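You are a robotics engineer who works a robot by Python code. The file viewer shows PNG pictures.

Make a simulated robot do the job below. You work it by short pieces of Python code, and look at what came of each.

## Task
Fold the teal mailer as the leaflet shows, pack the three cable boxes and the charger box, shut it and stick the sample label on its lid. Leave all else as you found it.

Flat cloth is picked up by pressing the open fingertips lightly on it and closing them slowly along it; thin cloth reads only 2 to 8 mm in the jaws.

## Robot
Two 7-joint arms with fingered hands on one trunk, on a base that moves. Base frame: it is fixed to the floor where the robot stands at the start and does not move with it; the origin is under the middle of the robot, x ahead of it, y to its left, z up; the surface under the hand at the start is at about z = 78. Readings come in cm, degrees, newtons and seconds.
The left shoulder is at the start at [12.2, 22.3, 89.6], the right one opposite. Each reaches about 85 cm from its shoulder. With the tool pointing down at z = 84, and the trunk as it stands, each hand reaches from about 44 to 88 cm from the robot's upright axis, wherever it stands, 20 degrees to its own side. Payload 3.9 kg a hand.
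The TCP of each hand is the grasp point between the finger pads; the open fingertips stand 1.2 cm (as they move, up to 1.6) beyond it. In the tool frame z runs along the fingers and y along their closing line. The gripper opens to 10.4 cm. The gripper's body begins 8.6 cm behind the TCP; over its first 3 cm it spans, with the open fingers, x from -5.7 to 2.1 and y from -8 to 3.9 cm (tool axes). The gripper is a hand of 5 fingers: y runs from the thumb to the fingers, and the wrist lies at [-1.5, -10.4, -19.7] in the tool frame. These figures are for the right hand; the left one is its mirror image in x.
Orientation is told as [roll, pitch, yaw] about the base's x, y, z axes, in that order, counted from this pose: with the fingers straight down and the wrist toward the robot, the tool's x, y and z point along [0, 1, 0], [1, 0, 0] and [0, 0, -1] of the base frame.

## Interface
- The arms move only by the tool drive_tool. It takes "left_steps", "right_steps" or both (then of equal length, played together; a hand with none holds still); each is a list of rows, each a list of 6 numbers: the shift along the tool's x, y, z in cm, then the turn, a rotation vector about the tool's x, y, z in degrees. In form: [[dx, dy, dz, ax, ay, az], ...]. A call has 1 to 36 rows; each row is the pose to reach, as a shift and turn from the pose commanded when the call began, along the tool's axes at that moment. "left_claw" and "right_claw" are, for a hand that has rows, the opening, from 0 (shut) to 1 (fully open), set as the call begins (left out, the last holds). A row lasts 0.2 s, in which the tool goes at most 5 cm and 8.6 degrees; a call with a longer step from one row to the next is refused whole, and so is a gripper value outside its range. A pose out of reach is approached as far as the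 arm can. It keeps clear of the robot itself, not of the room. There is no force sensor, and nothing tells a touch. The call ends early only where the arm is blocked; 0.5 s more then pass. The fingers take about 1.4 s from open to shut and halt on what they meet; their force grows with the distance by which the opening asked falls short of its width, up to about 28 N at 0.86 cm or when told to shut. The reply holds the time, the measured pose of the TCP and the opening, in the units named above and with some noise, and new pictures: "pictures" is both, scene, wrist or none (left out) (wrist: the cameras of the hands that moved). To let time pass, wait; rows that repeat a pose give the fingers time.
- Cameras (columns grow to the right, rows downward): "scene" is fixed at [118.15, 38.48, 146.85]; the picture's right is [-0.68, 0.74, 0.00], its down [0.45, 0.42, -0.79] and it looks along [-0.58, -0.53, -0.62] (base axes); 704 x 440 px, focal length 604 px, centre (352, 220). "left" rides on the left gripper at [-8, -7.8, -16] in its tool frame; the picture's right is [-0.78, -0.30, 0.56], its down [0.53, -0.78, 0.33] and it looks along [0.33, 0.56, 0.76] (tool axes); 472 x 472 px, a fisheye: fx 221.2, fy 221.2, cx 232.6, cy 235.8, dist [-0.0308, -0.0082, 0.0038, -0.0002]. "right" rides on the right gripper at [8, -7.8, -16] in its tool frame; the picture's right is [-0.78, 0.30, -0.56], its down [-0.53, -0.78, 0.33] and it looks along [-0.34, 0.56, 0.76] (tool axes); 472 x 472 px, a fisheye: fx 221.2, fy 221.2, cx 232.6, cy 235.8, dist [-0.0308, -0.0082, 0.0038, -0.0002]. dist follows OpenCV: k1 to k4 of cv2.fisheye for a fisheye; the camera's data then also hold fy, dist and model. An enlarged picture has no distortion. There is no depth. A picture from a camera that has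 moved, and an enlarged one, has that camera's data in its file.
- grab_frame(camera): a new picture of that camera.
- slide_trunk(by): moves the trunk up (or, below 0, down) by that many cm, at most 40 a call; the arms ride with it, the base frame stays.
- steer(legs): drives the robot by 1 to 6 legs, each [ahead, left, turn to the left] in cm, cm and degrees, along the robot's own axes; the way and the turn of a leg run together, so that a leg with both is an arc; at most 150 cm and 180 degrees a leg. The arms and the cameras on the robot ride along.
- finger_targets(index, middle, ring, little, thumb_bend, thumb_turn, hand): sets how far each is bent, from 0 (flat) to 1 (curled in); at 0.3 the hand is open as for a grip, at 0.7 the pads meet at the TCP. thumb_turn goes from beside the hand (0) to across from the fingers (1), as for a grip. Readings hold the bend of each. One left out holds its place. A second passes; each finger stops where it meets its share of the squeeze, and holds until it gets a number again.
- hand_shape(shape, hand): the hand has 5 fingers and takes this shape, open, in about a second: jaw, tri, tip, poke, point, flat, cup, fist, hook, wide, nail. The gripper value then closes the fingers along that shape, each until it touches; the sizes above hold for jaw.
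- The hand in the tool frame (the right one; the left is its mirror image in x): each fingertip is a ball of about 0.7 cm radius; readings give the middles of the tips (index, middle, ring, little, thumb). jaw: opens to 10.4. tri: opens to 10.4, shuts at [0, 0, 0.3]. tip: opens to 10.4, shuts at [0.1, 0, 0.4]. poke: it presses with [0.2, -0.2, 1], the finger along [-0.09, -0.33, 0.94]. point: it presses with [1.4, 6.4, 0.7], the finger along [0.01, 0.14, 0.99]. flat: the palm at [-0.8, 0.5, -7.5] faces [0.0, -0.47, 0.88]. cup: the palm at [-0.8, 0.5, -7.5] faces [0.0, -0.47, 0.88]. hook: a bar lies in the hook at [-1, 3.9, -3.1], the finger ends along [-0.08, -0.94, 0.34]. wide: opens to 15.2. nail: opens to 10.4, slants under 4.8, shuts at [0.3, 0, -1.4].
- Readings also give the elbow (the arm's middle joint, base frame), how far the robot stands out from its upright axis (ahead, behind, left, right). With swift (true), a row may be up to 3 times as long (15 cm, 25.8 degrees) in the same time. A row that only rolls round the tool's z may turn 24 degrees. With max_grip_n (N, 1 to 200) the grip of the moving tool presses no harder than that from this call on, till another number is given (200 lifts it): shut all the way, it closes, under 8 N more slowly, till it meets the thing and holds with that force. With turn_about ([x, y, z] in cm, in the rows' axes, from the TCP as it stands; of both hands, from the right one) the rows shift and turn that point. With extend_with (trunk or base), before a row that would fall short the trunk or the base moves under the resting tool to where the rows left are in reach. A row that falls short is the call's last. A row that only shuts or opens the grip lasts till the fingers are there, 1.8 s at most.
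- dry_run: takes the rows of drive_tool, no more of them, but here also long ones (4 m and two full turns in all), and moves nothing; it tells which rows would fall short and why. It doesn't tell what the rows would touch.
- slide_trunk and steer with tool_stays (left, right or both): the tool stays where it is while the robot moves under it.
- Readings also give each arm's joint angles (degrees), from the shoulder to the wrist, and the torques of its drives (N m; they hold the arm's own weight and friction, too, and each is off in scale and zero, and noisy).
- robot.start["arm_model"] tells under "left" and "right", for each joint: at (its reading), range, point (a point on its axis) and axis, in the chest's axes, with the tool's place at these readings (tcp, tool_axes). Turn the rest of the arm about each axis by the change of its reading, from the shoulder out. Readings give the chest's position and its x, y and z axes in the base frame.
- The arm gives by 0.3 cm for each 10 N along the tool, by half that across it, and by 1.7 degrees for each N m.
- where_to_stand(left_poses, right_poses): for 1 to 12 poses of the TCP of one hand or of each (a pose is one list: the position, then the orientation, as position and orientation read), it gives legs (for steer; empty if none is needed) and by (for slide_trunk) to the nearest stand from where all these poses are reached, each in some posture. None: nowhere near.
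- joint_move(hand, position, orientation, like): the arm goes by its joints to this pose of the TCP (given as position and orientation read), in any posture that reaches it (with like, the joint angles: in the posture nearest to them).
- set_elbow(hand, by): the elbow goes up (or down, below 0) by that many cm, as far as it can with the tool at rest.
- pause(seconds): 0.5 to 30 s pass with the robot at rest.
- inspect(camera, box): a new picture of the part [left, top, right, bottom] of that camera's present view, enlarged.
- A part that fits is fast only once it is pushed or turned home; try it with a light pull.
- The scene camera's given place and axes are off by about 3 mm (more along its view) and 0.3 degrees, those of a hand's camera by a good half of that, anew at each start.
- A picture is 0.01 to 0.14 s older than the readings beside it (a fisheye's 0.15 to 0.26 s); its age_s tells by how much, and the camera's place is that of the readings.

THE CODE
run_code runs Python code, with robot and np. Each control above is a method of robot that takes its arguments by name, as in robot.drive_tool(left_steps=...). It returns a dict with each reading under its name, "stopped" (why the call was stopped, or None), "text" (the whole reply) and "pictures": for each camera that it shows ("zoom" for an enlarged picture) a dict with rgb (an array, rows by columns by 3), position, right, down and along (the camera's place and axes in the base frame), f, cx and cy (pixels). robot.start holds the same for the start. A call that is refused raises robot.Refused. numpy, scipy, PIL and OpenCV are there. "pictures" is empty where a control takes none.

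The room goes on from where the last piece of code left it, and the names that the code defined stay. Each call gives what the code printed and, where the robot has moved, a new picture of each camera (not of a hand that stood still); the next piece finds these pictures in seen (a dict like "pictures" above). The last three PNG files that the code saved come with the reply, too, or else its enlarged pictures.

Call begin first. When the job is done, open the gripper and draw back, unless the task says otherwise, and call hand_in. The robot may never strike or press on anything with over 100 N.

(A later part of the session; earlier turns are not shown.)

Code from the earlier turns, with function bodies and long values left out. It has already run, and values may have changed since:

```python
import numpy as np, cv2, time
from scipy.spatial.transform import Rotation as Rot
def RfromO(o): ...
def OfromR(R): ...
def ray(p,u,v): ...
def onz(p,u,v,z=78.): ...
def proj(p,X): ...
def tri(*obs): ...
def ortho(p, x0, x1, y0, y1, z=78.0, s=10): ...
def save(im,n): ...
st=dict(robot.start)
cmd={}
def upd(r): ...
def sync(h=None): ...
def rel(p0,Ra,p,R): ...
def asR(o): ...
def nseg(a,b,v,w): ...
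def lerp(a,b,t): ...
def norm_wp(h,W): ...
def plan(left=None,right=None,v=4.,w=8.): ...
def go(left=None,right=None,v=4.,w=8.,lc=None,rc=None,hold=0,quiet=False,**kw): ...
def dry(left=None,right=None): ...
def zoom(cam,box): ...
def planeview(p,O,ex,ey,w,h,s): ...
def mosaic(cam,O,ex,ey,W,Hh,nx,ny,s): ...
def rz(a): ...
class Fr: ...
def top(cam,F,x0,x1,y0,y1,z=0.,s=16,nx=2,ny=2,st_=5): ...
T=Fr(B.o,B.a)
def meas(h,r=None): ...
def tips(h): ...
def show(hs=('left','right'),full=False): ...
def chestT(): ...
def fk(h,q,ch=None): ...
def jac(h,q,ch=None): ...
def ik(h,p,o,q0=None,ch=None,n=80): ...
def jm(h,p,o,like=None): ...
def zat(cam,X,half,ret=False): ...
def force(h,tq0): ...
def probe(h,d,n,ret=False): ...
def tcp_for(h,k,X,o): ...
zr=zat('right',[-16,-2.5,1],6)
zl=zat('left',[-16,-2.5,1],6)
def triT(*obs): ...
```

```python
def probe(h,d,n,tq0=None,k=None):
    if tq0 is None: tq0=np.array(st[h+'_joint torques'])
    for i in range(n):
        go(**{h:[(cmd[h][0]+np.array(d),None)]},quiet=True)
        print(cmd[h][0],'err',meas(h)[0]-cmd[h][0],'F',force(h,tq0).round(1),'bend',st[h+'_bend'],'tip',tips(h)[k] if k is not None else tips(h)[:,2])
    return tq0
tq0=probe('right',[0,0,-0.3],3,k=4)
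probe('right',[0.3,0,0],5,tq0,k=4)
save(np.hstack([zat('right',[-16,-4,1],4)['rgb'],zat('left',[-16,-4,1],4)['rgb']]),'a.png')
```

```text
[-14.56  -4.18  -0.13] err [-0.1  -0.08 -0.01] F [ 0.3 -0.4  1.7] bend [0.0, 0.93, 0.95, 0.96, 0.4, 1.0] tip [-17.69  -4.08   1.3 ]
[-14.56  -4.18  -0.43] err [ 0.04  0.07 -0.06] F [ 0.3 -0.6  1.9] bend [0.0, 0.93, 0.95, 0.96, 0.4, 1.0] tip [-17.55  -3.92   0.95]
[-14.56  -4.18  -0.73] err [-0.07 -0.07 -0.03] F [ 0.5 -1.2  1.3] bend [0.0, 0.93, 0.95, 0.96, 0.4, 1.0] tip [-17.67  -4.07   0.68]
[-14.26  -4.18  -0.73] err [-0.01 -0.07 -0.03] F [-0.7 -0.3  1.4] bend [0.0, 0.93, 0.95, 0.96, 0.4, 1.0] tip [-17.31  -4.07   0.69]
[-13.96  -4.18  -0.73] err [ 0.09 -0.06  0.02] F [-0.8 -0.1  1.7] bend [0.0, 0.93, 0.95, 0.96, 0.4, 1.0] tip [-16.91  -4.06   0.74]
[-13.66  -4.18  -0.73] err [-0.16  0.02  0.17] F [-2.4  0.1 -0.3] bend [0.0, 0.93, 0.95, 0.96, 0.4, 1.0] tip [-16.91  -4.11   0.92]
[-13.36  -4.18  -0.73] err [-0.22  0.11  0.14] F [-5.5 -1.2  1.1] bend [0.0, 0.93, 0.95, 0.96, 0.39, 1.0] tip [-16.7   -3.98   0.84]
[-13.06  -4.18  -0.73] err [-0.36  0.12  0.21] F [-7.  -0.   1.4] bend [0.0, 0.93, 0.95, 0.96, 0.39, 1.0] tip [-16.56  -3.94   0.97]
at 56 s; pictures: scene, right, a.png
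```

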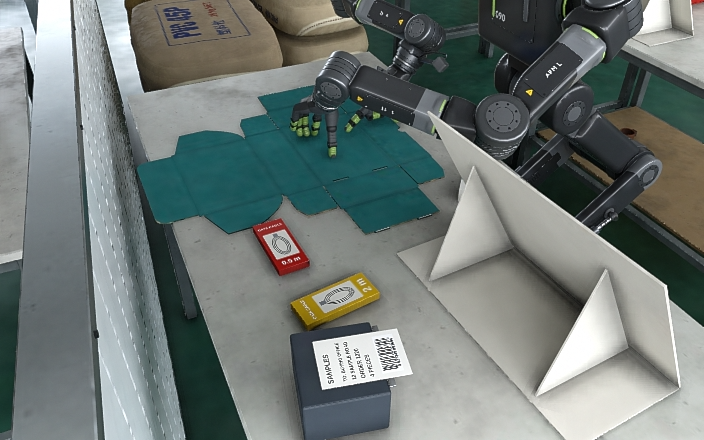

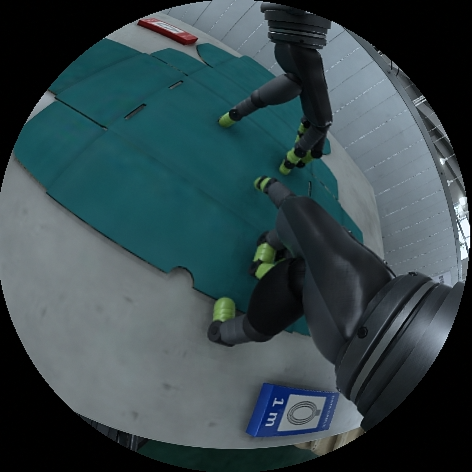

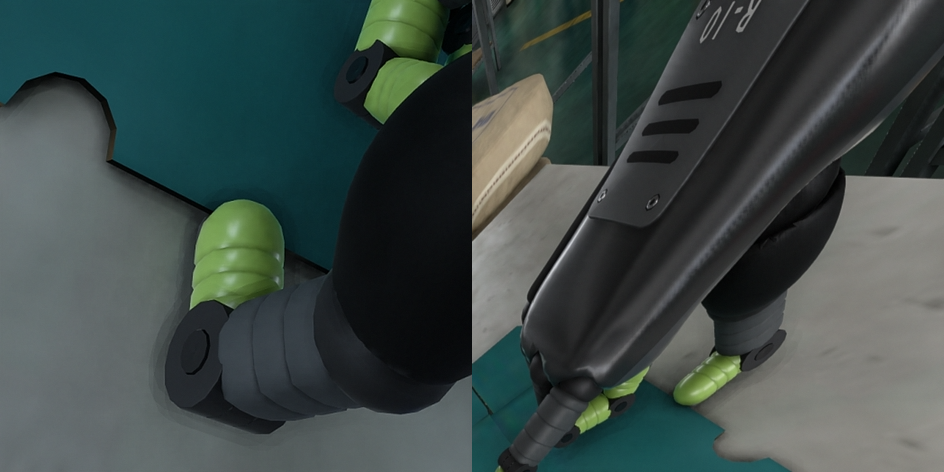

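```python
go(right=[([-14.5,-4.18,-0.5],None)],quiet=True)
tq0=probe('right',[0,0,-0.15],5,k=4)
```

```text
[-14.5   -4.18  -0.65] err [-0.08  0.07  0.09] F [-0.6 -1.  -0.1] bend [0.0, 0.93, 0.95, 0.96, 0.41, 1.0] tip [-17.55  -4.04   0.99]
[-14.5   -4.18  -0.8 ] err [-0.04  0.08  0.19] F [-1.1 -1.9  3.1] bend [0.0, 0.93, 0.95, 0.96, 0.41, 1.0] tip [-17.51  -4.03   0.94]
[-14.5   -4.18  -0.95] err [-0.07  0.07  0.21] F [-0.9 -1.8  3.9] bend [0.0, 0.93, 0.95, 0.96, 0.41, 1.0] tip [-17.47  -4.02   0.82]
[-14.5   -4.18  -1.1 ] err [-0.1   0.07  0.33] F [-1.1 -0.2  6.5] bend [0.0, 0.93, 0.95, 0.96, 0.42, 1.0] tip [-17.51  -4.03   0.79]
[-14.5   -4.18  -1.25] err [-0.11  0.1   0.47] F [-2.1 -2.6 11.4] bend [0.0, 0.93, 0.95, 0.96, 0.42, 1.0] tip [-17.51  -4.     0.78]
at 60 s; pictures: scene, right
```

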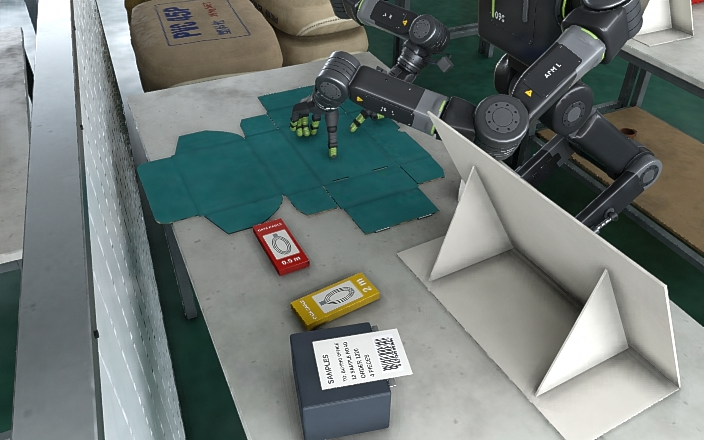

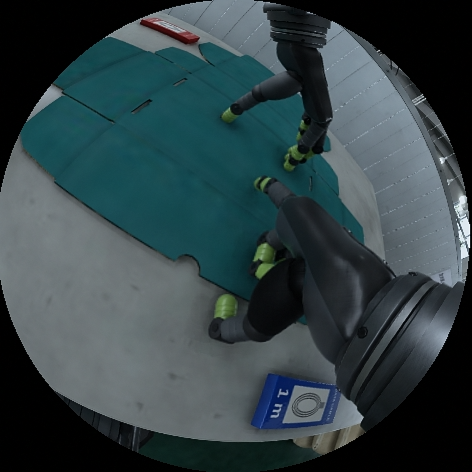

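```python
go(right=[([-14.5,-4.18,-1.0],None)],quiet=True)
probe('right',[0.3,0,0],6,tq0,k=4)
a=np.hstack([zat('right',[-16,-4,1],4)['rgb'],zat('left',[-16,-4,1],4)['rgb']])
probe('right',[0.1,0,0.4],4,tq0,k=4)
b=np.hstack([zat('right',[-16,-4,1],4)['rgb'],zat('left',[-16,-4,1],4)['rgb']])
save(np.vstack([a,b]),'a.png')
```

```text
[-14.2   -4.18  -1.  ] err [-0.23  0.21  0.44] F [-1.1 -0.9  5.9] bend [0.0, 0.93, 0.95, 0.96, 0.41, 1.0] tip [-17.33  -3.9    0.99]
[-13.9   -4.18  -1.  ] err [-0.14  0.07  0.3 ] F [-2.1  0.5  3.2] bend [0.0, 0.93, 0.95, 0.96, 0.41, 1.0] tip [-16.94  -4.04   0.86]
[-13.6   -4.18  -1.  ] err [-0.13 -0.    0.31] F [-2.8  0.1  4.6] bend [0.0, 0.93, 0.95, 0.96, 0.41, 1.0] tip [-16.68  -4.14   0.82]
[-13.3   -4.18  -1.  ] err [-0.32  0.01  0.29] F [-5.9 -0.8  4.9] bend [0.0, 0.93, 0.95, 0.96, 0.4, 1.0] tip [-16.58  -4.13   0.79]
[-13.    -4.18  -1.  ] err [-0.55  0.03  0.36] F [-8.1 -1.   6.4] bend [0.0, 0.93, 0.95, 0.96, 0.39, 1.0] tip [-16.63  -4.02   0.82]
[-12.7   -4.18  -1.  ] err [-0.57  0.18  0.43] F [-9.8 -0.3  6.6] bend [0.0, 0.93, 0.95, 0.96, 0.39, 1.0] tip [-16.54  -3.92   0.88]
[-12.6   -4.18  -0.6 ] err [-0.51  0.13  0.  ] F [-7.4  1.2 -1.2] bend [0.0, 0.93, 0.95, 0.96, 0.38, 1.0] tip [-16.38  -3.82   0.9 ]
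[-12.5   -4.18  -0.2 ] err [-0.31  0.11 -0.09] F [-6.9 -1.  -2.4] bend [0.0, 0.93, 0.95, 0.96, 0.38, 1.0] tip [-15.95  -3.91   1.  ]
[-12.4   -4.18   0.2 ] err [-0.38  0.01 -0.19] F [-7.   0.3 -4.2] bend [0.0, 0.93, 0.95, 0.96, 0.38, 1.0] tip [-15.93  -4.     1.29]
[-12.3   -4.18   0.6 ] err [-0.24  0.07 -0.03] F [-6.7 -0.7 -3.2] bend [0.0, 0.93, 0.95, 0.96, 0.38, 1.0] tip [-15.68  -3.94   1.85]
at 67 s; pictures: scene, right, a.png
```

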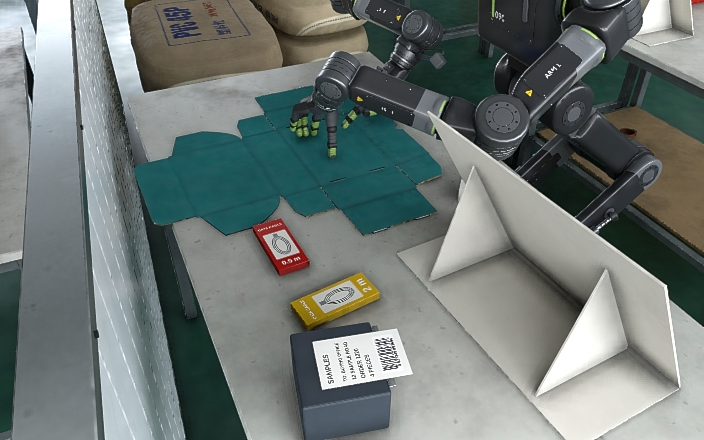

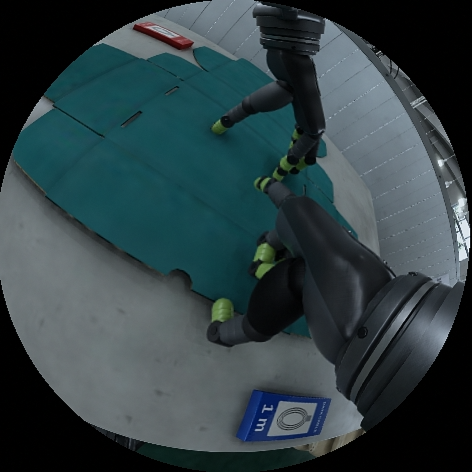

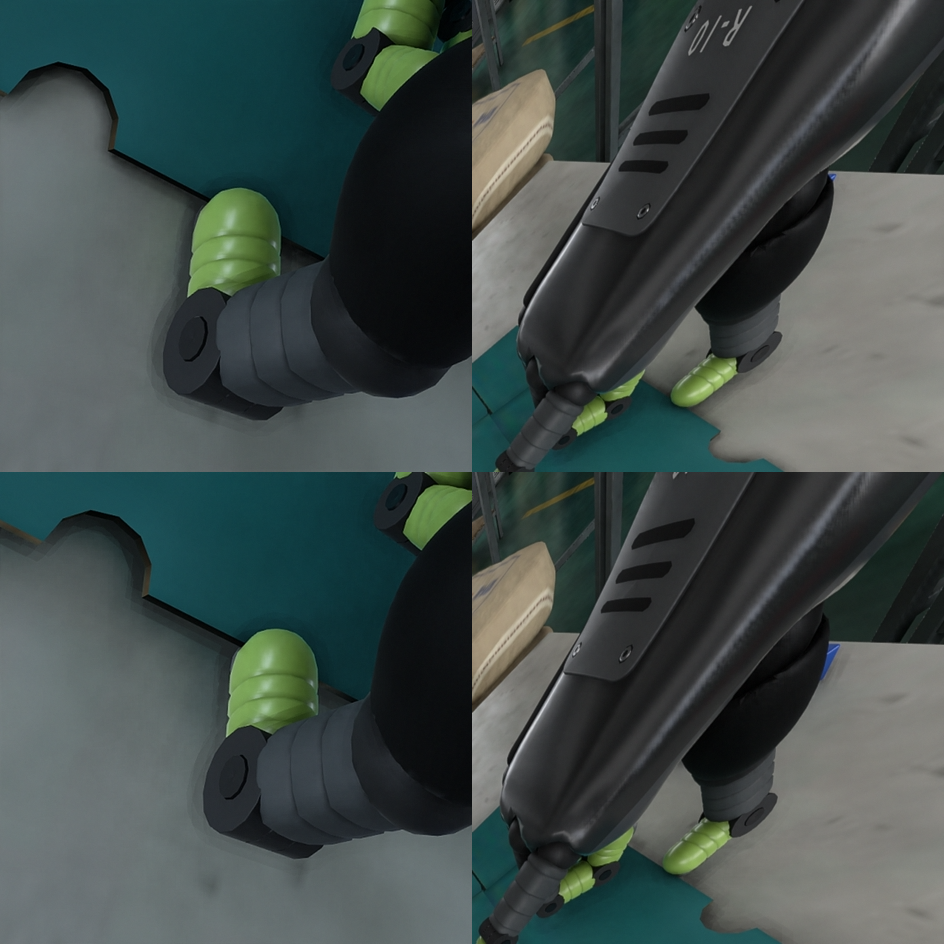

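```python
p0=cmd['right'][0].copy(); hx=np.array([-7.05,0.2]); nail=np.array([-15.3,1.05]); r0=np.linalg.norm(nail-hx); a0=np.degrees(np.arctan2(nail[1]-hx[1],hx[0]-nail[0])); print(r0,a0)
def arcp(a,r): 
    n=hx+r*np.array([-np.cos(np.radians(a)),np.sin(np.radians(a))]); d=n-nail
    return p0+np.array([d[0],0,d[1]])
for a in (12,18,24,32,40):
    go(right=[(arcp(a,r0),None)],quiet=True); print(a,'err',meas('right')[0]-cmd['right'][0],force('right',tq0).round(1),tips('right')[4])
save(np.hstack([zat('right',[-13,-4,5],6)['rgb'],zat('left',[-13,-4,5],6)['rgb']]),'a.png')
```

```text
8.2936722867497 5.882445590095341
12 err [-0.01 -0.08  0.02] [-0.7  0.6 -2.5] [-15.25  -4.18   3.  ]
18 err [-0.07  0.02  0.08] [-2.1 -1.2 -1. ] [-15.08  -4.09   3.9 ]
24 err [-0.02  0.1   0.1 ] [-2.  -1.2  0.2] [-14.73  -4.     4.72]
32 err [-0.06  0.04  0.06] [-2.2 -0.9 -1.7] [-14.22  -4.06   5.71]
40 err [-0.07 -0.07  0.1 ] [-2.  -0.3 -0.6] [-13.56  -4.18   6.69]
at 71 s; pictures: scene, right, a.png
```

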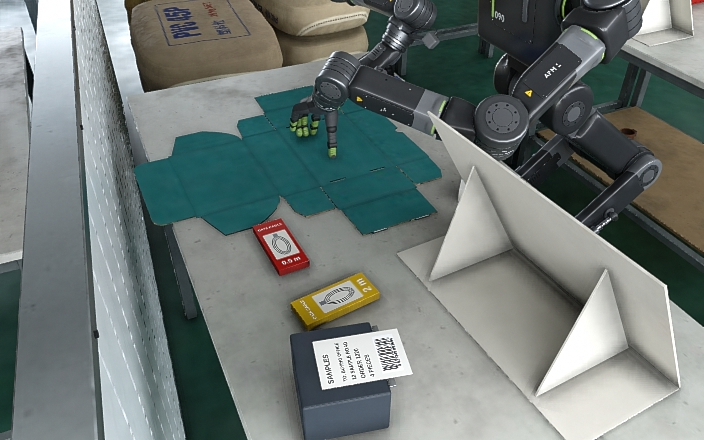

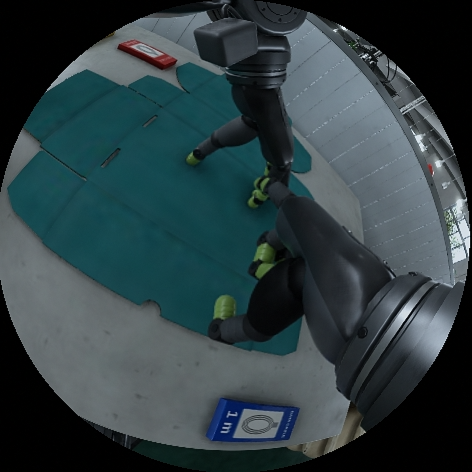

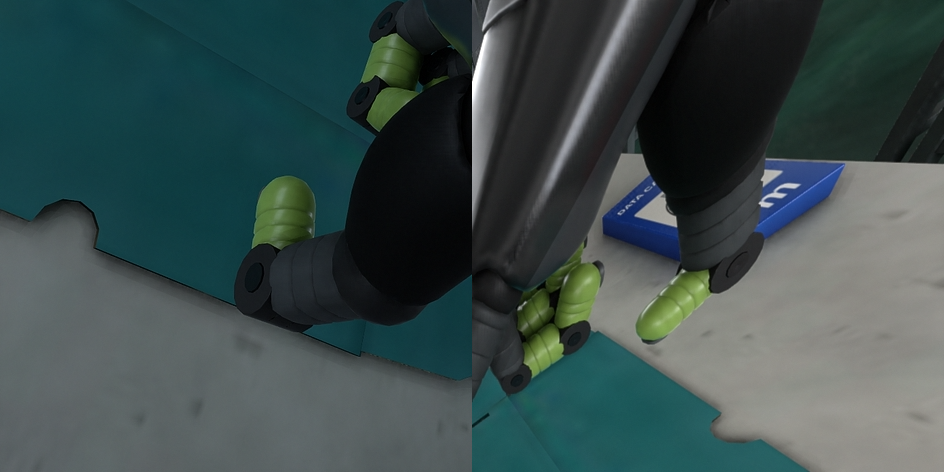

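```python
go(right=[([-14,-12,16],[0,0,10])],left=[([3,2,8],None),([-4,10,18],[0,0,-60])])
upd(robot.hand_shape(shape='jaw',hand='right')); go(left=[(None,None)],lc=0.7,quiet=True)
save(top('right',T,-38,12,-48,12,z=0,s=14,nx=2,ny=2),'a.png')
save(top('left',T,-38,12,-10,50,z=0,s=14,nx=2,ny=2),'b.png')
```

```text
left pos [-4.01 10.22 17.88] ori [ -0.1  -0.  -60. ] open 9.31 err [-0.01  0.22 -0.12] [-0.1  0.1 -0. ] q [ 77  39 -47 109  82 -86   2] elb [-22.  41.  22.]
right pos [-14.04 -12.    15.89] ori [-0.1  0.  10.4] open 11.1 err [-0.04 -0.   -0.11] [-0.1 -0.   0.4] q [ 99  48 -76 142  66 -94  81] elb [-23. -45.  31.]
at 75 s; pictures: scene, right, left, a.png, b.png
```

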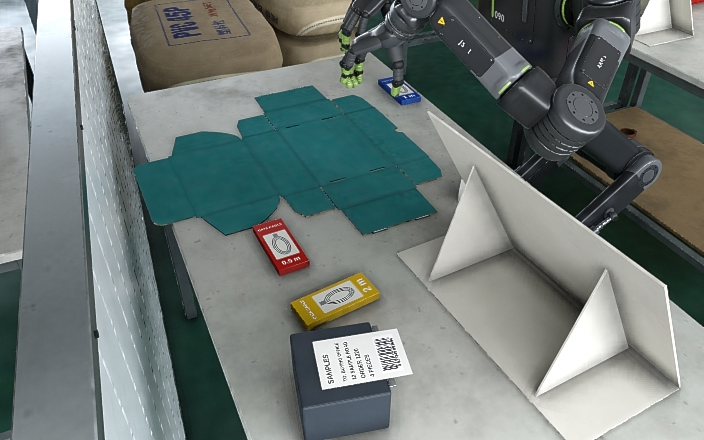

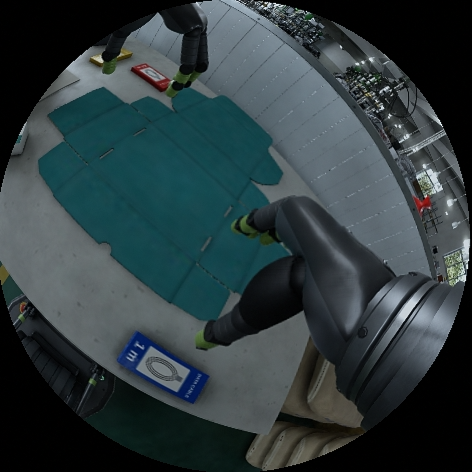

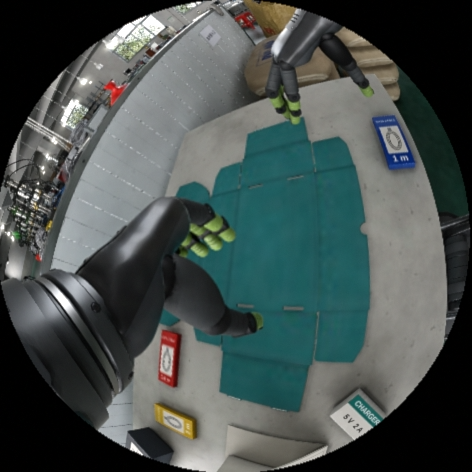

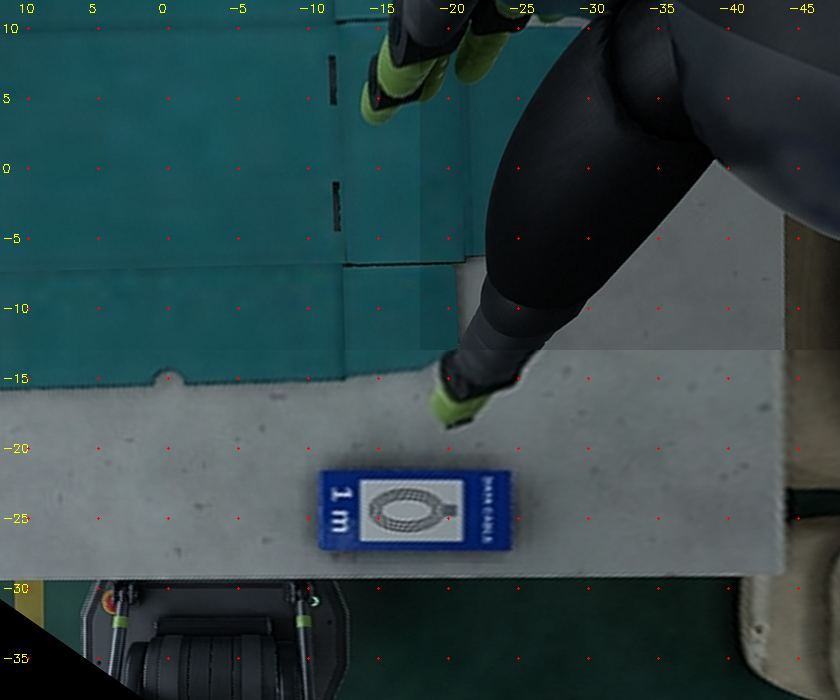

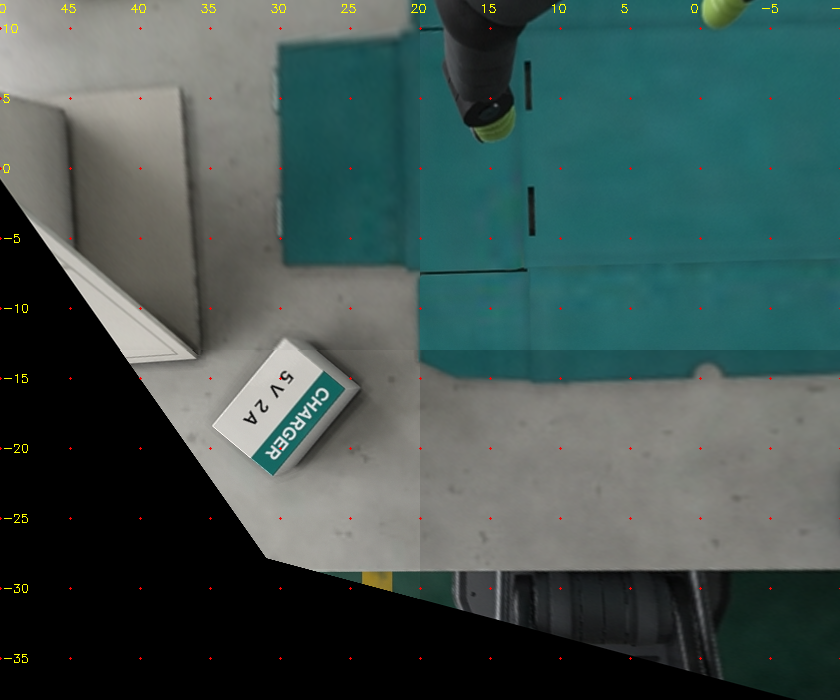

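```python
zr=zat('right',[-24.4,-17.8,1],9); zl=zat('left',[-24.4,-17.8,1],9); zs=zat('scene',[-24.4,-17.8,1],12)
save(np.hstack([zr['rgb'],zl['rgb']]),'a.png')
for p,o in [([-24.4,-17,1.5],[0,0,0]),([-24.4,-17,1.5],[0,15,0]),([12,-38,1.5],[0,0,90]),([15,-36,1.5],[0,0,0]),([-32,-8,-3],[0,0,0]),([-32,-8,-3],[0,0,45]),([-32,-8,-3],[0,-45,90]),([-32,-8,-3],[0,-60,60])]:
    q,e,pts=ik('right',p,o); print(p,o,q.round(0),round(e,2),'elb',pts[3].round(0),'wr',pts[5].round(0))
```

```text
[-24.4, -17, 1.5] [0, 0, 0] [  60.   60.  -88.  144.   17. -101.   93.] 12.85 elb [-33. -50.  19.] wr [-28. -20.  16.]
[-24.4, -17, 1.5] [0, 15, 0] [ 80.  58. -94. 144.  48. -92.  95.] 6.17 elb [-29. -49.  24.] wr [-25. -19.  22.]
[12, -38, 1.5] [0, 0, 90] [  85.   31.  -59.   19.   99.  -93. -104.] 2.46 elb [-16. -34.  26.] wr [ 11. -47.  22.]
[15, -36, 1.5] [0, 0, 0] [ 77.  48. -70.  69.  62. -54.  23.] 0.0 elb [-25. -45.  22.] wr [  5. -37.  21.]
[-32, -8, -3] [0, 0, 0] [  79.    8. -128.  144.   25. -115.  145.] 4.72 elb [-16. -26.  18.] wr [-40.  -7.  13.]
[-32, -8, -3] [0, 0, 45] [ 33.  52. -83. 144.   5. -81.  48.] 11.52 elb [-37. -47.  11.] wr [-35. -17.  11.]
[-32, -8, -3] [0, -45, 90] [ 26.  72. -74. 127. -19.  30.  49.] 0.0 elb [-43. -53.  18.] wr [-31. -29.   4.]
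[-32, -8, -3] [0, -60, 60] [  33.   67. -109.  125. -128.  -52.  146.] 0.0 elb [-41. -52.  17.] wr [-42. -28.  -2.]
at 75 s; pictures: a.png
```

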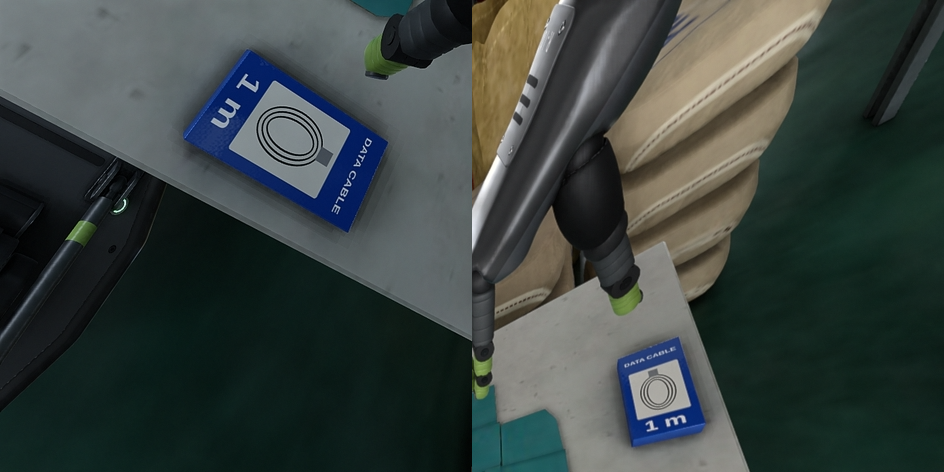

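```python
for a,b in (((247,49),(632-472,446)),((388,141),(617-472,359)),((348,232),(679-472,338)),((183,137),(703-472,424))):
    print(triT((zr,*a),(zl,*b)))
r=upd(robot.slide_trunk(by=10)); sync(); print(r['stands out'],chestT()[0],r['trunk travel left (down, up)'])
```

```text
(array([-21.38, -10.94,   0.2 ]), [0.28, 0.28])
(array([-21.36, -24.  ,   1.13]), [0.27, 0.27])
(array([-27.03, -24.31,   0.61]), [0.2, 0.2])
(array([-26.72, -10.89,   1.33]), [0.37, 0.37])
[54.9, 36.7, 47.5, 50.7] [-53.74  -0.08  40.39] [-30.0, 9.2]
at 77 s; pictures: scene, right, left
```

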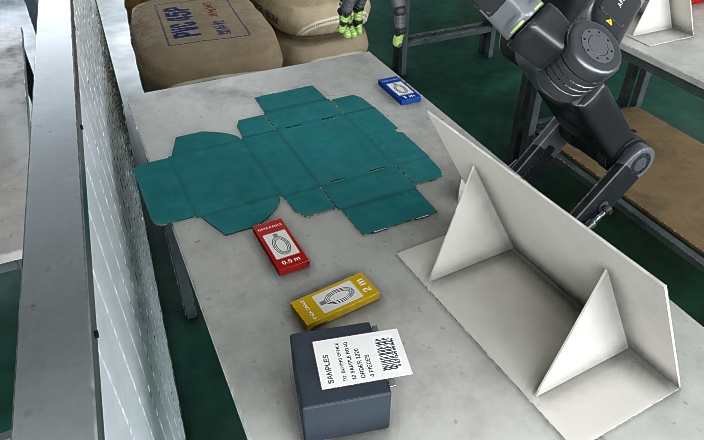

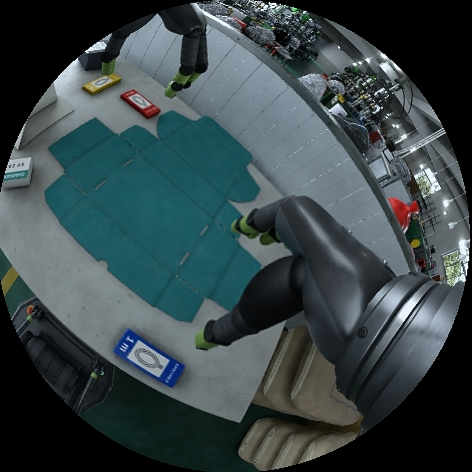

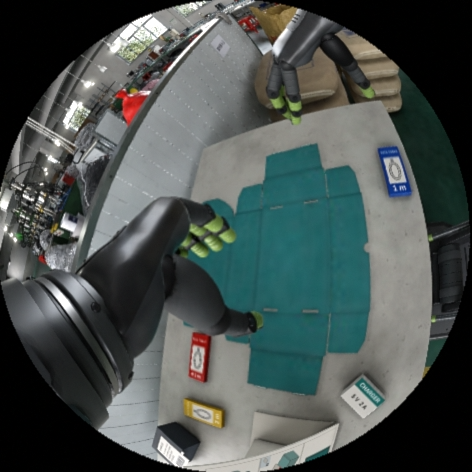

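```python
r=upd(robot.steer(legs=[[-5,0,0]])); sync(); print(r['stopped'],chestT()[0])
def iks(h,L,q0=None):
    for p,o in L:
        q,e,pts=ik(h,p,o,q0); print(np.round(p,1),OfromR(asR(o)).round(0),q.round(0),round(e,2),'elb',pts[3].round(0),'wr',pts[5].round(0))
iks('right',[([-24.4,-17,1.5],[0,0,0]),([-24.4,-17,10],[0,0,0]),([8,-38,1.5],[0,0,90]),([-15,-40,1.5],[0,0,90]),([12,-36,1.5],[0,0,0]),([-32,-8,-3],[0,0,0]),([-32,-8,-3],[0,0,45]),([-32,-8,-3],[0,-45,90]),([-32,-8,-3],[0,-60,60]),([-32,-8,-3],[0,-60,30]),([-32,-8,-3],[0,-60,0])])
```

```text
None [-58.72   0.1   40.49]
[-24.4 -17.    1.5] [0. 0. 0.] [ 31.  53. -71. 135.   8. -81.  77.] 0.0 elb [-44. -47.  22.] wr [-35. -19.  21.]
[-24.4 -17.   10. ] [0. 0. 0.] [ 54.  57. -79. 144.  24. -90.  84.] 0.49 elb [-39. -48.  29.] wr [-35. -19.  30.]
[  8.  -38.    1.5] [ 0.  0. 90.] [  75.   22.  -57.    2.   97.  -84. -117.] 7.12 elb [-27. -36.  30.] wr [  1. -45.  24.]
[-15.  -40.    1.5] [ 0.  0. 90.] [ 41.  61. -48.  71. 108. -79. -95.] 0.0 elb [-43. -50.  28.] wr [-14. -50.  21.]
[ 12.  -36.    1.5] [0. 0. 0.] [ 64.  28. -57.  32.  61. -43.   0.] 0.0 elb [-28. -36.  28.] wr [  2. -37.  21.]
[-32  -8  -3] [0. 0. 0.] [  7.  32. -66. 132. -18. -90.  69.] 0.0 elb [-52. -38.  12.] wr [-42. -10.  17.]
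[-32  -8  -3] [ 0.  0. 45.] [ 24.  49. -75. 132.  10. -58.  39.] 0.0 elb [-46. -46.  19.] wr [-38. -16.  17.]
[-32  -8  -3] [  0. -45.  90.] [ 30.  55. -83.  97. -13.  42.  43.] 0.0 elb [-45. -48.  23.] wr [-31. -29.   4.]
[-32  -8  -3] [  0. -60.  60.] [  39.   50. -118.   97. -123.  -63.  158.] 0.0 elb [-42. -46.  22.] wr [-42. -28.  -2.]
[-32  -8  -3] [ -0. -60.  30.] [   8.   46.  -90.  102. -109.  -67.  132.] 0.0 elb [-52. -44.  16.] wr [-51. -20.  -2.]
[-32  -8  -3] [  0. -60.   0.] [ -10.   28.  -73.   98. -106.  -80.  114.] 0.0 elb [-61. -36.  11.] wr [-54. -10.  -2.]
at 78 s; pictures: scene, right, left
```

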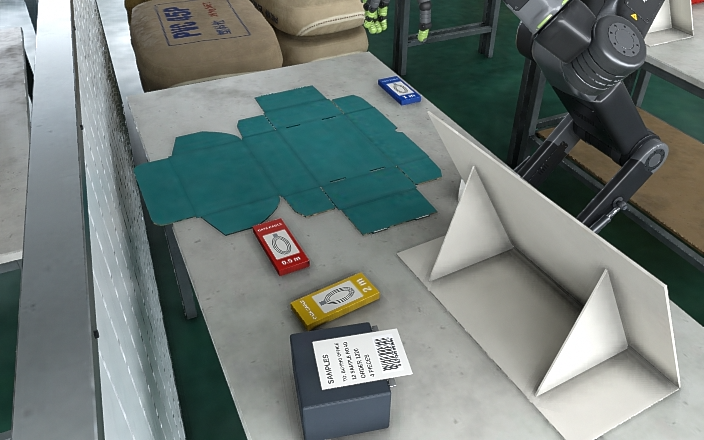

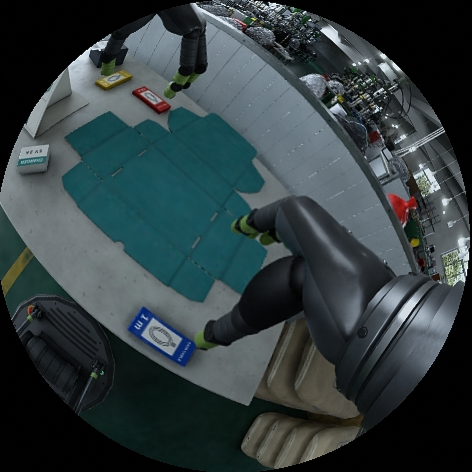

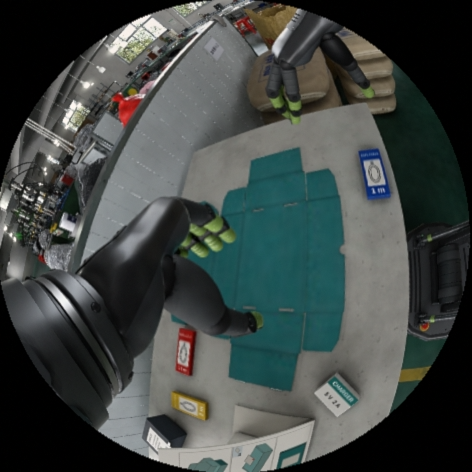

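```python
go(right=[([-20,-17.3,12],[0,0,0]),([-24.15,-17.3,6],[0,0,0])],rc=0.75)
go(right=[([-24.15,-17.3,1.45],[0,0,0])],v=2)
save(zat('right',[-24.15,-17.5,1],9)['rgb'],'a.png')
dry(right=[([-22,-17.3,7],[0,0,0]),([-5,-30,7],[0,0,0]),([15.5,-36.5,4],[0,0,0]),([15.5,-36.5,1.5],[0,0,0])])
```

```text
right pos [-24.13 -17.31   6.  ] ori [-0.  -0.2  0.1] open 7.71 err [ 0.02 -0.01  0.  ] [ 0.  -0.2  0.1] q [ 43  56 -76 141  16 -86  81] elb [-41. -48.  26.]
right pos [-24.18 -17.19   1.49] ori [-0.1  0.   0.2] open 7.69 err [-0.03  0.11  0.04] [-0.1 -0.   0.2] q [ 39  55 -80 135   8 -80  83] elb [-42. -48.  24.]
right hand would fall short: row 3, 4 (row 3: the arm is stretched; short by 0.9 cm and 0.0 degrees; the last pose is in reach with the trunk moved by -15.0 cm; with extend_with the robot looks for a place from which the rows are in reach)
right fingertips at the last pose, as now bent (base frame): [[40.4, -82.0, 79.1], [39.8, -83.5, 79.1], [39.2, -85.1, 79.5], [38.7, -86.6, 81.0], [31.6, -78.9, 79.2]]
at 81 s; pictures: scene, right, a.png
```

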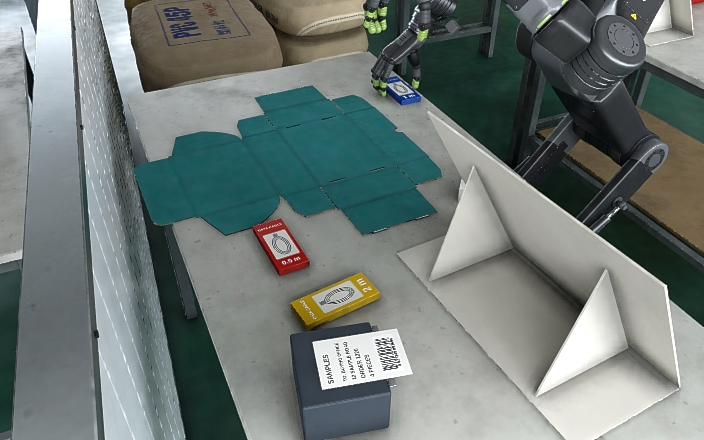

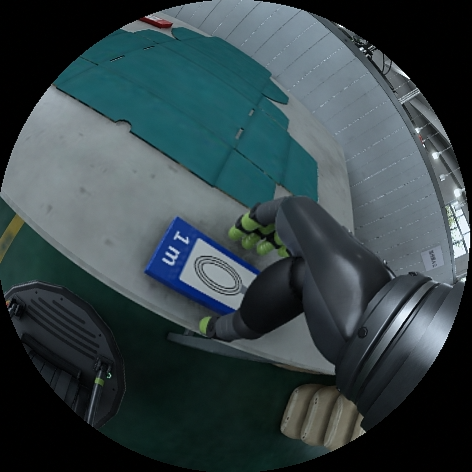

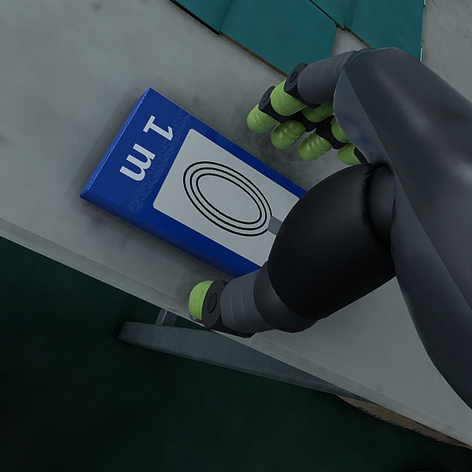

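```python
go(right=[([-24.3,-17.3,1.35],None)],quiet=True)
go(right=[(None,None)],rc=0.0,max_grip_n=12); show(['right'],True)
go(right=[([-24,-17.3,4],None)],v=1.5,quiet=True)
go(right=[([-20,-19,7],None),([-5,-30,7],None),([13.6,-37.3,4],None)]); 
save(zat('scene',[13,-36,2],16)['rgb'],'a.png')
```

```text
right pos [-24.24 -17.23   1.27] ori [-0.1 -0.1  0.2] open 4.92 err [ 0.06  0.07 -0.08] [-0.1 -0.1  0.2] q [ 39  55 -80 135   8 -80  83] elb [-42. -48.  25.]
right pos [-24.24 -17.23   1.27] ori [-0.1 -0.1  0.2] open 4.92 err [ 0.06  0.07 -0.08] [-0.1 -0.1  0.2] q [ 39  55 -80 135   8 -80  83] elb [-42. -48.  25.]
   bend [0.51, 0.51, 0.52, 0.55, 0.52, 1.0] tips [[-21.09, -16.63, 0.84], [-21.08, -18.3, 0.89], [-21.17, -20.01, 1.26], [-21.18, -21.5, 2.55], [-27.54, -17.12, 1.01]] tq [11.46, 3.54, 3.19, 2.62, -1.04, 0.16, 0.15]
right pos [ 13.65 -37.42   3.78] ori [-0.1 -0.1  0.2] open 4.73 err [ 0.05 -0.12 -0.22] [-0.1 -0.1  0.2] q [ 70  27 -64  26  70 -42  -5] elb [-26. -35.  30.]
at 88 s; pictures: scene, right, a.png
```

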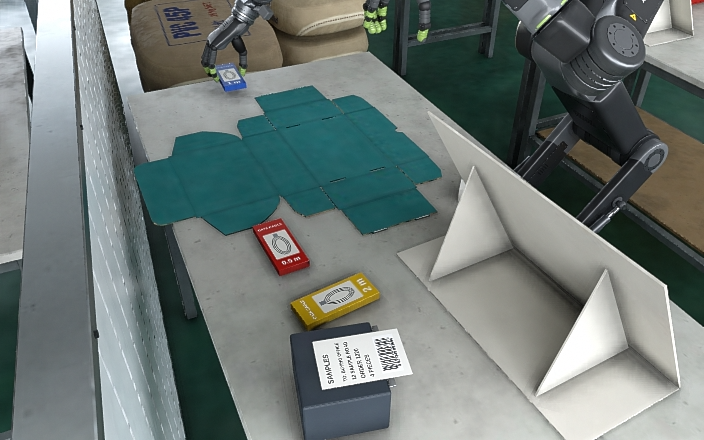

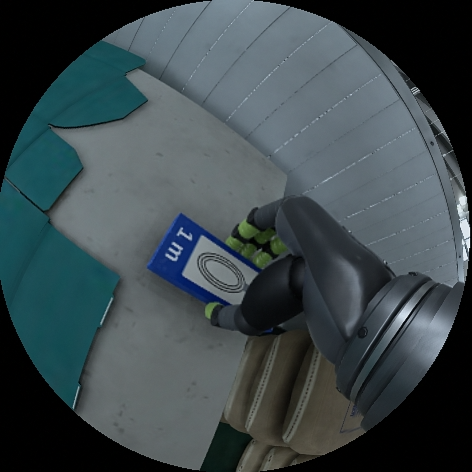

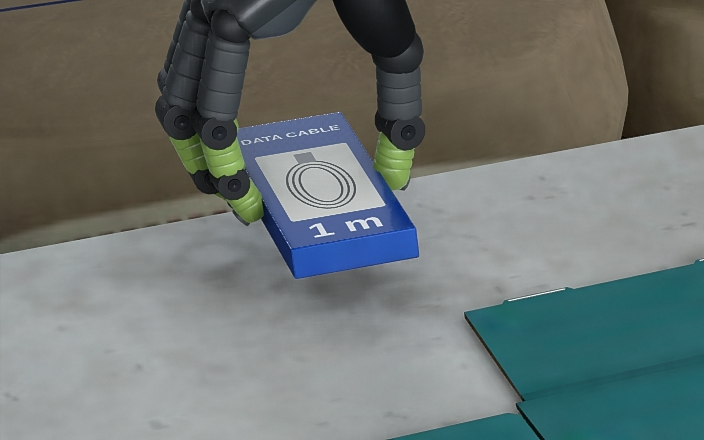

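```python
go(right=[([13.8,-37.0,1.5],None)],v=1.2,hold=1)
go(right=[(None,None)],rc=0.72,quiet=True)
go(right=[([13,-37.0,7],None),([-6,-16,12],[0,0,40])])
```

```text
right pos [ 13.81 -37.01   1.52] ori [-0.1 -0.1  0.2] open 4.73 err [ 0.01 -0.01  0.02] [-0.1 -0.1  0.2] q [ 70  21 -61  14  73 -39 -13] elb [-25. -32.  30.]
right pos [ -6.04 -16.05  11.95] ori [ 0.   0.2 39.9] open 7.68 err [-0.04 -0.05 -0.05] [-0.1  0.2 -0.1] q [ 66  49 -71 103  66 -56  13] elb [-34. -46.  31.]
at 94 s; pictures: scene, right
```

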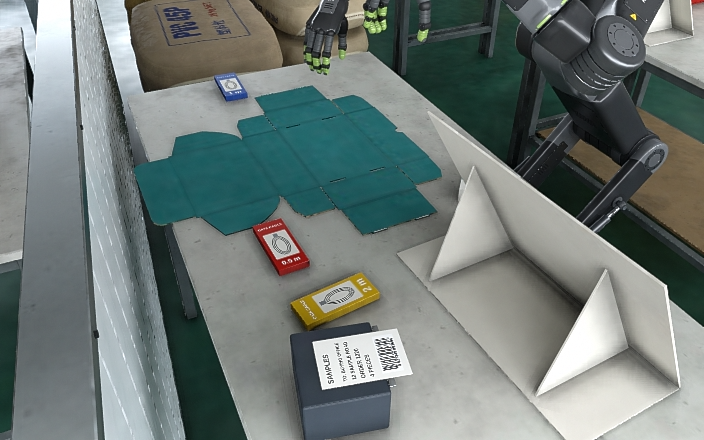

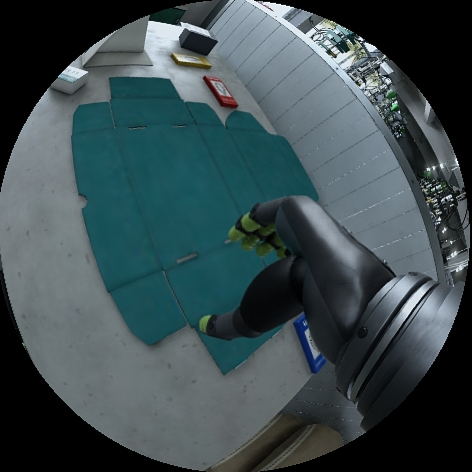

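```python
from scipy.optimize import least_squares
from scipy.ndimage import map_coordinates, gaussian_filter
D=dict(bx=8.5,by=12.7,H=8.3,fy=12.55,sw=8.45,sp=0.6,si=8.1,lid=16.3,ly=11.65,tk=7.6,z0=0.2)
# each panel: parent, hinge point (flat coords), outward direction, outline (flat coords), indices of free edges
def mk():
    d=D; bx,by,H=d['bx'],d['by'],d['H']; P={}
    P['base']=(None,None,None,[(-bx,-by),(-bx,by),(bx,by),(bx,-by)],[])
    fy=d['fy']
    P['F']=('base',(-bx,0),(-1,0),[(-bx,-fy),(-bx-H,-fy),(-bx-H,-1.1),(-bx-H,1.1),(-bx-H,fy),(-bx,fy)],[1,3])
    P['K']=('base',(bx,0),(1,0),[(bx,-fy),(bx+H,-fy),(bx+H,fy),(bx,fy)],[])
    x1=bx+H; x2=x1+d['lid']; ly=d['ly']
    P['L']=('K',(x1,0),(1,0),[(x1,-ly),(x2,-ly),(x2,ly),(x1,ly)],[])
    x3=x2+d['tk']
    P['T']=('L',(x2,0),(1,0),[(x2,-11.25),(x3-1.6,-11.25),(x3-.4,-10.7),(x3,-9.5),(x3,9.5),(x3-.4,10.7),(x3-1.6,11.25),(x2,11.25)],[0,3,6])
    for n,s in(('L',1),('R',-1)):
        for w,sx in(('F',-1),('K',1)):
            P['e'+w+n]=(w,(0,s*fy),(0,s),[(sx*(bx+.2),s*fy),(sx*(bx+.2),s*20.5),(sx*(bx+6.4),s*20.5),(sx*(bx+7.65),s*18.1),(sx*(bx+8.05),s*fy)],[0,1,2,3])
        y1=by+d['sw']; y2=y1+d['sp']; y3=y2+d['si']
        P['S'+n]=('base',(0,s*by),(0,s),[(-bx,s*by),(-bx,s*y1),(bx,s*y1),(bx,s*by)],[0,2])
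        P['s'+n]=('S'+n,(0,s*y1),(0,s),[(-8.1,s*y1),(-8.1,s*y2),(8.1,s*y2),(8.1,s*y1)],[])
        P['i'+n]=('s'+n,(0,s*y2),(0,s),[(-8.1,s*y2),(-7.85,s*y3),(7.85,s*y3),(8.1,s*y2)],[0,1,2])
        P['w'+n]=('L',(0,s*ly),(0,s),[(x1+.15,s*ly),(x1+.8,s*13.6),(x1+2.6,s*15.7),(x1+7.1,s*19.15),(x1+13.0,s*19.15),(x2-.7,s*ly)],[1,2,3,4])
    return P
PAN=mk()
M=dict(x=1.6,y=0.,a=2.,z=0.,rx=0.,ry=0.); M.update({k:0. for k in PAN if k!='base'})
def frames(m):
    R=Rot.from_euler('xyz',[m['rx'],m['ry'],m['a']],degrees=True).as_matrix()
    Fs={'base':(R,np.array([m['x'],m['y'],D['z0']+m['z']]))}
    for k,(par,hp,out,poly,fe) in PAN.items():
        if par is None: continue
        ax=np.cross([out[0],out[1],0],[0,0,1.]); Rl=Rot.from_rotvec(ax*np.radians(m[k])).as_matrix(); c=np.array([hp[0],hp[1],0.])
        Rp,tp=Fs[par]; Fs[k]=(Rp@Rl,tp+Rp@(c-Rl@c))
    return Fs
def MP(k,x,y,z=0.,m=None):
    R,t=frames(m or M)[k]; return t+R@np.array([x,y,z])
def polys(m):
    Fs=frames(m); return {k:np.c_[np.array(v[3]),np.zeros(len(v[3]))]@Fs[k][0].T+Fs[k][1] for k,v in PAN.items()}
def projT(p,X): return proj(p,np.atleast_2d(X)@T.R.T+T.o)
def overlay(p,m=None,only=None,sc=1):
    im=np.ascontiguousarray(p['rgb'].copy())
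    if sc!=1: im=cv2.resize(im,None,fx=sc,fy=sc,interpolation=cv2.INTER_CUBIC)
    for k,Q in polys(m or M).items():
        if only and k not in only: continue
        Q2=np.vstack([np.linspace(Q[i],Q[(i+1)%len(Q)],8) for i in range(len(Q))])
        if ((Q2@T.R.T+T.o-p['position'])@p['along']).min()<1: continue
        uv=(projT(p,Q2)+.5)*sc-.5
        cv2.polylines(im,[np.round(uv*8).astype(np.int32)],True,(255,60,60),1,cv2.LINE_AA,3)
    return im
def teal(p):
    a=p['rgb'].astype(float); return gaussian_filter(np.clip(((a[...,1]+a[...,2])/2-a[...,0])/(a.mean(2)+12),0,0.45)*(np.abs(a[...,1]-a[...,2])<0.3*a.max(2)+4),0.8)
def edgepts(m,pans):
    Q=polys(m); A=[];Bd=[]
    for k in pans:
        q=Q[k]; c=q.mean(0); f=np.array(PAN[k][3])
        for i in PAN[k][4]:
            a,b=q[i],q[(i+1)%len(q)]; n=max(2,int(np.linalg.norm(f[i]-f[(i+1)%len(f)])/0.7))
            for t in (np.arange(n)+.5)/n: A.append(a+(b-a)*t); Bd.append(np.r_[b-a,c-(a+b)/2])
    return np.array(A),np.array(Bd)
def fit(pics,free,pans=None,rng=(1.5,0.8,0.4,0.3),m=None,verbose=True):
    m=dict(m or M); pans=pans or list(PAN); TL=[teal(p) for p in pics]
    for rr in rng:
        X,Dv=edgepts(m,pans); obs=[]
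        for p,tl in zip(pics,TL):
            uv=projT(p,X); tv=projT(p,X+0.01*Dv[:,:3])-uv; iv=projT(p,X+0.01*Dv[:,3:])-uv
            nv=np.c_[-tv[:,1],tv[:,0]]; nv/=np.linalg.norm(nv,axis=1)[:,None]+1e-9; nv*=np.sign((nv*iv).sum(1))[:,None]
            scl=p['f']/np.linalg.norm(X@T.R.T+T.o-p['position'],axis=1); s=np.linspace(-1,1,41)[None]*(rr*scl+3)[:,None]
            U=uv[:,None]+s[...,None]*nv[:,None]; val=map_coordinates(tl,[U[...,1],U[...,0]],order=1,mode='nearest')
            g=np.gradient(val,axis=1); j=g[:,2:-2].argmax(1)+2; ii=np.arange(len(X))
            ok=(val[ii,np.minimum(j+8,40)]-val[ii,np.maximum(j-8,0)]>0.15)&(uv>3).all(1)&(uv[:,0]<tl.shape[1]-3)&(uv[:,1]<tl.shape[0]-3)
            obs.append((p,ok,U[ii,j],nv,scl))
        def res(v):
            mm=dict(m); mm.update(dict(zip(free,v))); X2,_=edgepts(mm,pans)
            return np.concatenate([(((projT(p,X2)-U)*nv).sum(1)/scl)[ok] for p,ok,U,nv,scl in obs]+[0.003*(v-v0)])
        v0=np.array([m[k] for k in free],float); s_=least_squares(res,v0,loss='cauchy',f_scale=max(0.1,rr/4)); m.update(dict(zip(free,map(float,s_.x))))
    if verbose: print({k:round(m[k],1 if k not in'xy' else 2) for k in free},'n',[int(o[1].sum()) for o in obs],'med',np.median(np.abs(s_.fun)).round(2))
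    return m
def grab(c): return robot.grab_frame(camera=c)['pictures'][c]
zs=zat('scene',[M['x']+8,M['y'],0],40)
for pics in ([zs],[grab('right')],[grab('left')]): m=fit(pics,['x','y','a'])
M=fit([zs,grab('right'),grab('left')],['x','y','a'])
save(overlay(zs),'a.png')
```

```text
{'x': 1.62, 'y': 0.14, 'a': 1.9} n [301] med 0.04
{'x': 1.29, 'y': 0.64, 'a': 1.5} n [242] med 0.08
{'x': 1.72, 'y': -0.14, 'a': 1.6} n [201] med 0.06
{'x': 1.62, 'y': 0.11, 'a': 1.9} n [301, 237, 203] med 0.1
at 94 s; pictures: a.png
```

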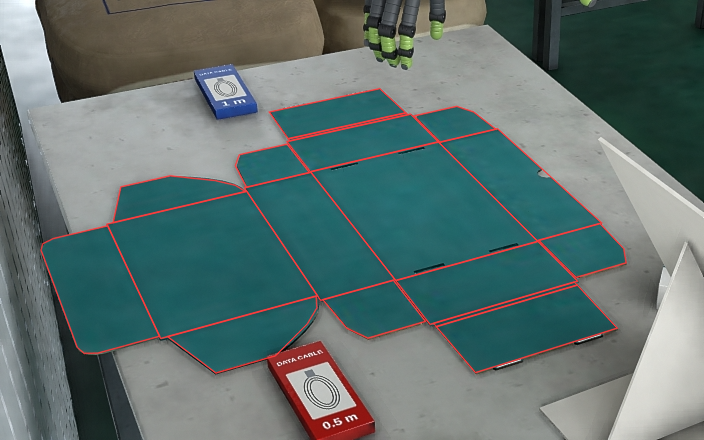

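```python
go(right=[([-10,-32,14],[0,0,30])],quiet=True)
go(left=[([4.5,0,8],[0,0,-75]),([4.5,0,2.2],[0,0,-75])],lc=0.7)
tqL=probe('left',[0,0,-0.37],3)
c0=cmd['left'][0].copy()
go(left=[(c0+[-1.5,0,0],None),(c0+[-3.2,-7.6,0],[0,0,-76]),(c0+[-9,-7.6,0],[0,0,-77])],v=1.5)
M.update(x=M['x']-9,y=M['y']-7.6,a=0)
M=fit([zat('scene',[M['x']+8,M['y'],0],40),grab('left')],['x','y','a'],rng=(3,1.5,.8,.4))
```

```text
left pos [ 4.45 -0.05  2.2 ] ori [  0.    0.1 -74.9] open 7.17 err [-0.05 -0.05  0.  ] [0.1 0.  0.1] q [ 64   1 -50  32  76 -63 -61] elb [-25.  21.  26.]
[4.5  0.   1.83] err [0.   0.05 0.14] F [-0.4  0.7 -1.1] bend [0.42, 0.42, 0.42, 0.41, 0.43, 0.99] tip [1.58 1.49 1.95 3.34 1.68]
[4.5  0.   1.46] err [-0.02  0.08  0.08] F [-0.9  0.7  0.6] bend [0.42, 0.42, 0.42, 0.41, 0.43, 0.99] tip [1.16 1.06 1.53 2.92 1.24]
[4.5  0.   1.09] err [ 0.   -0.07  0.41] F [-1.8  0.7  3.2] bend [0.42, 0.43, 0.42, 0.41, 0.43, 0.99] tip [1.14 1.26 1.52 2.91 1.17]
left pos [-4.5  -7.58  1.42] ori [  0.1  -0.4 -76.8] open 7.25 err [-0.    0.02  0.33] [-0.4 -0.2  0.2] q [ 58   7 -66  61  73 -57 -36] elb [-27.  25.  23.]
{'x': -6.5, 'y': -9.55, 'a': 1.7} n [53, 26] med 0.07
at 102 s; pictures: scene, right, left, 247_zoom.png
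```

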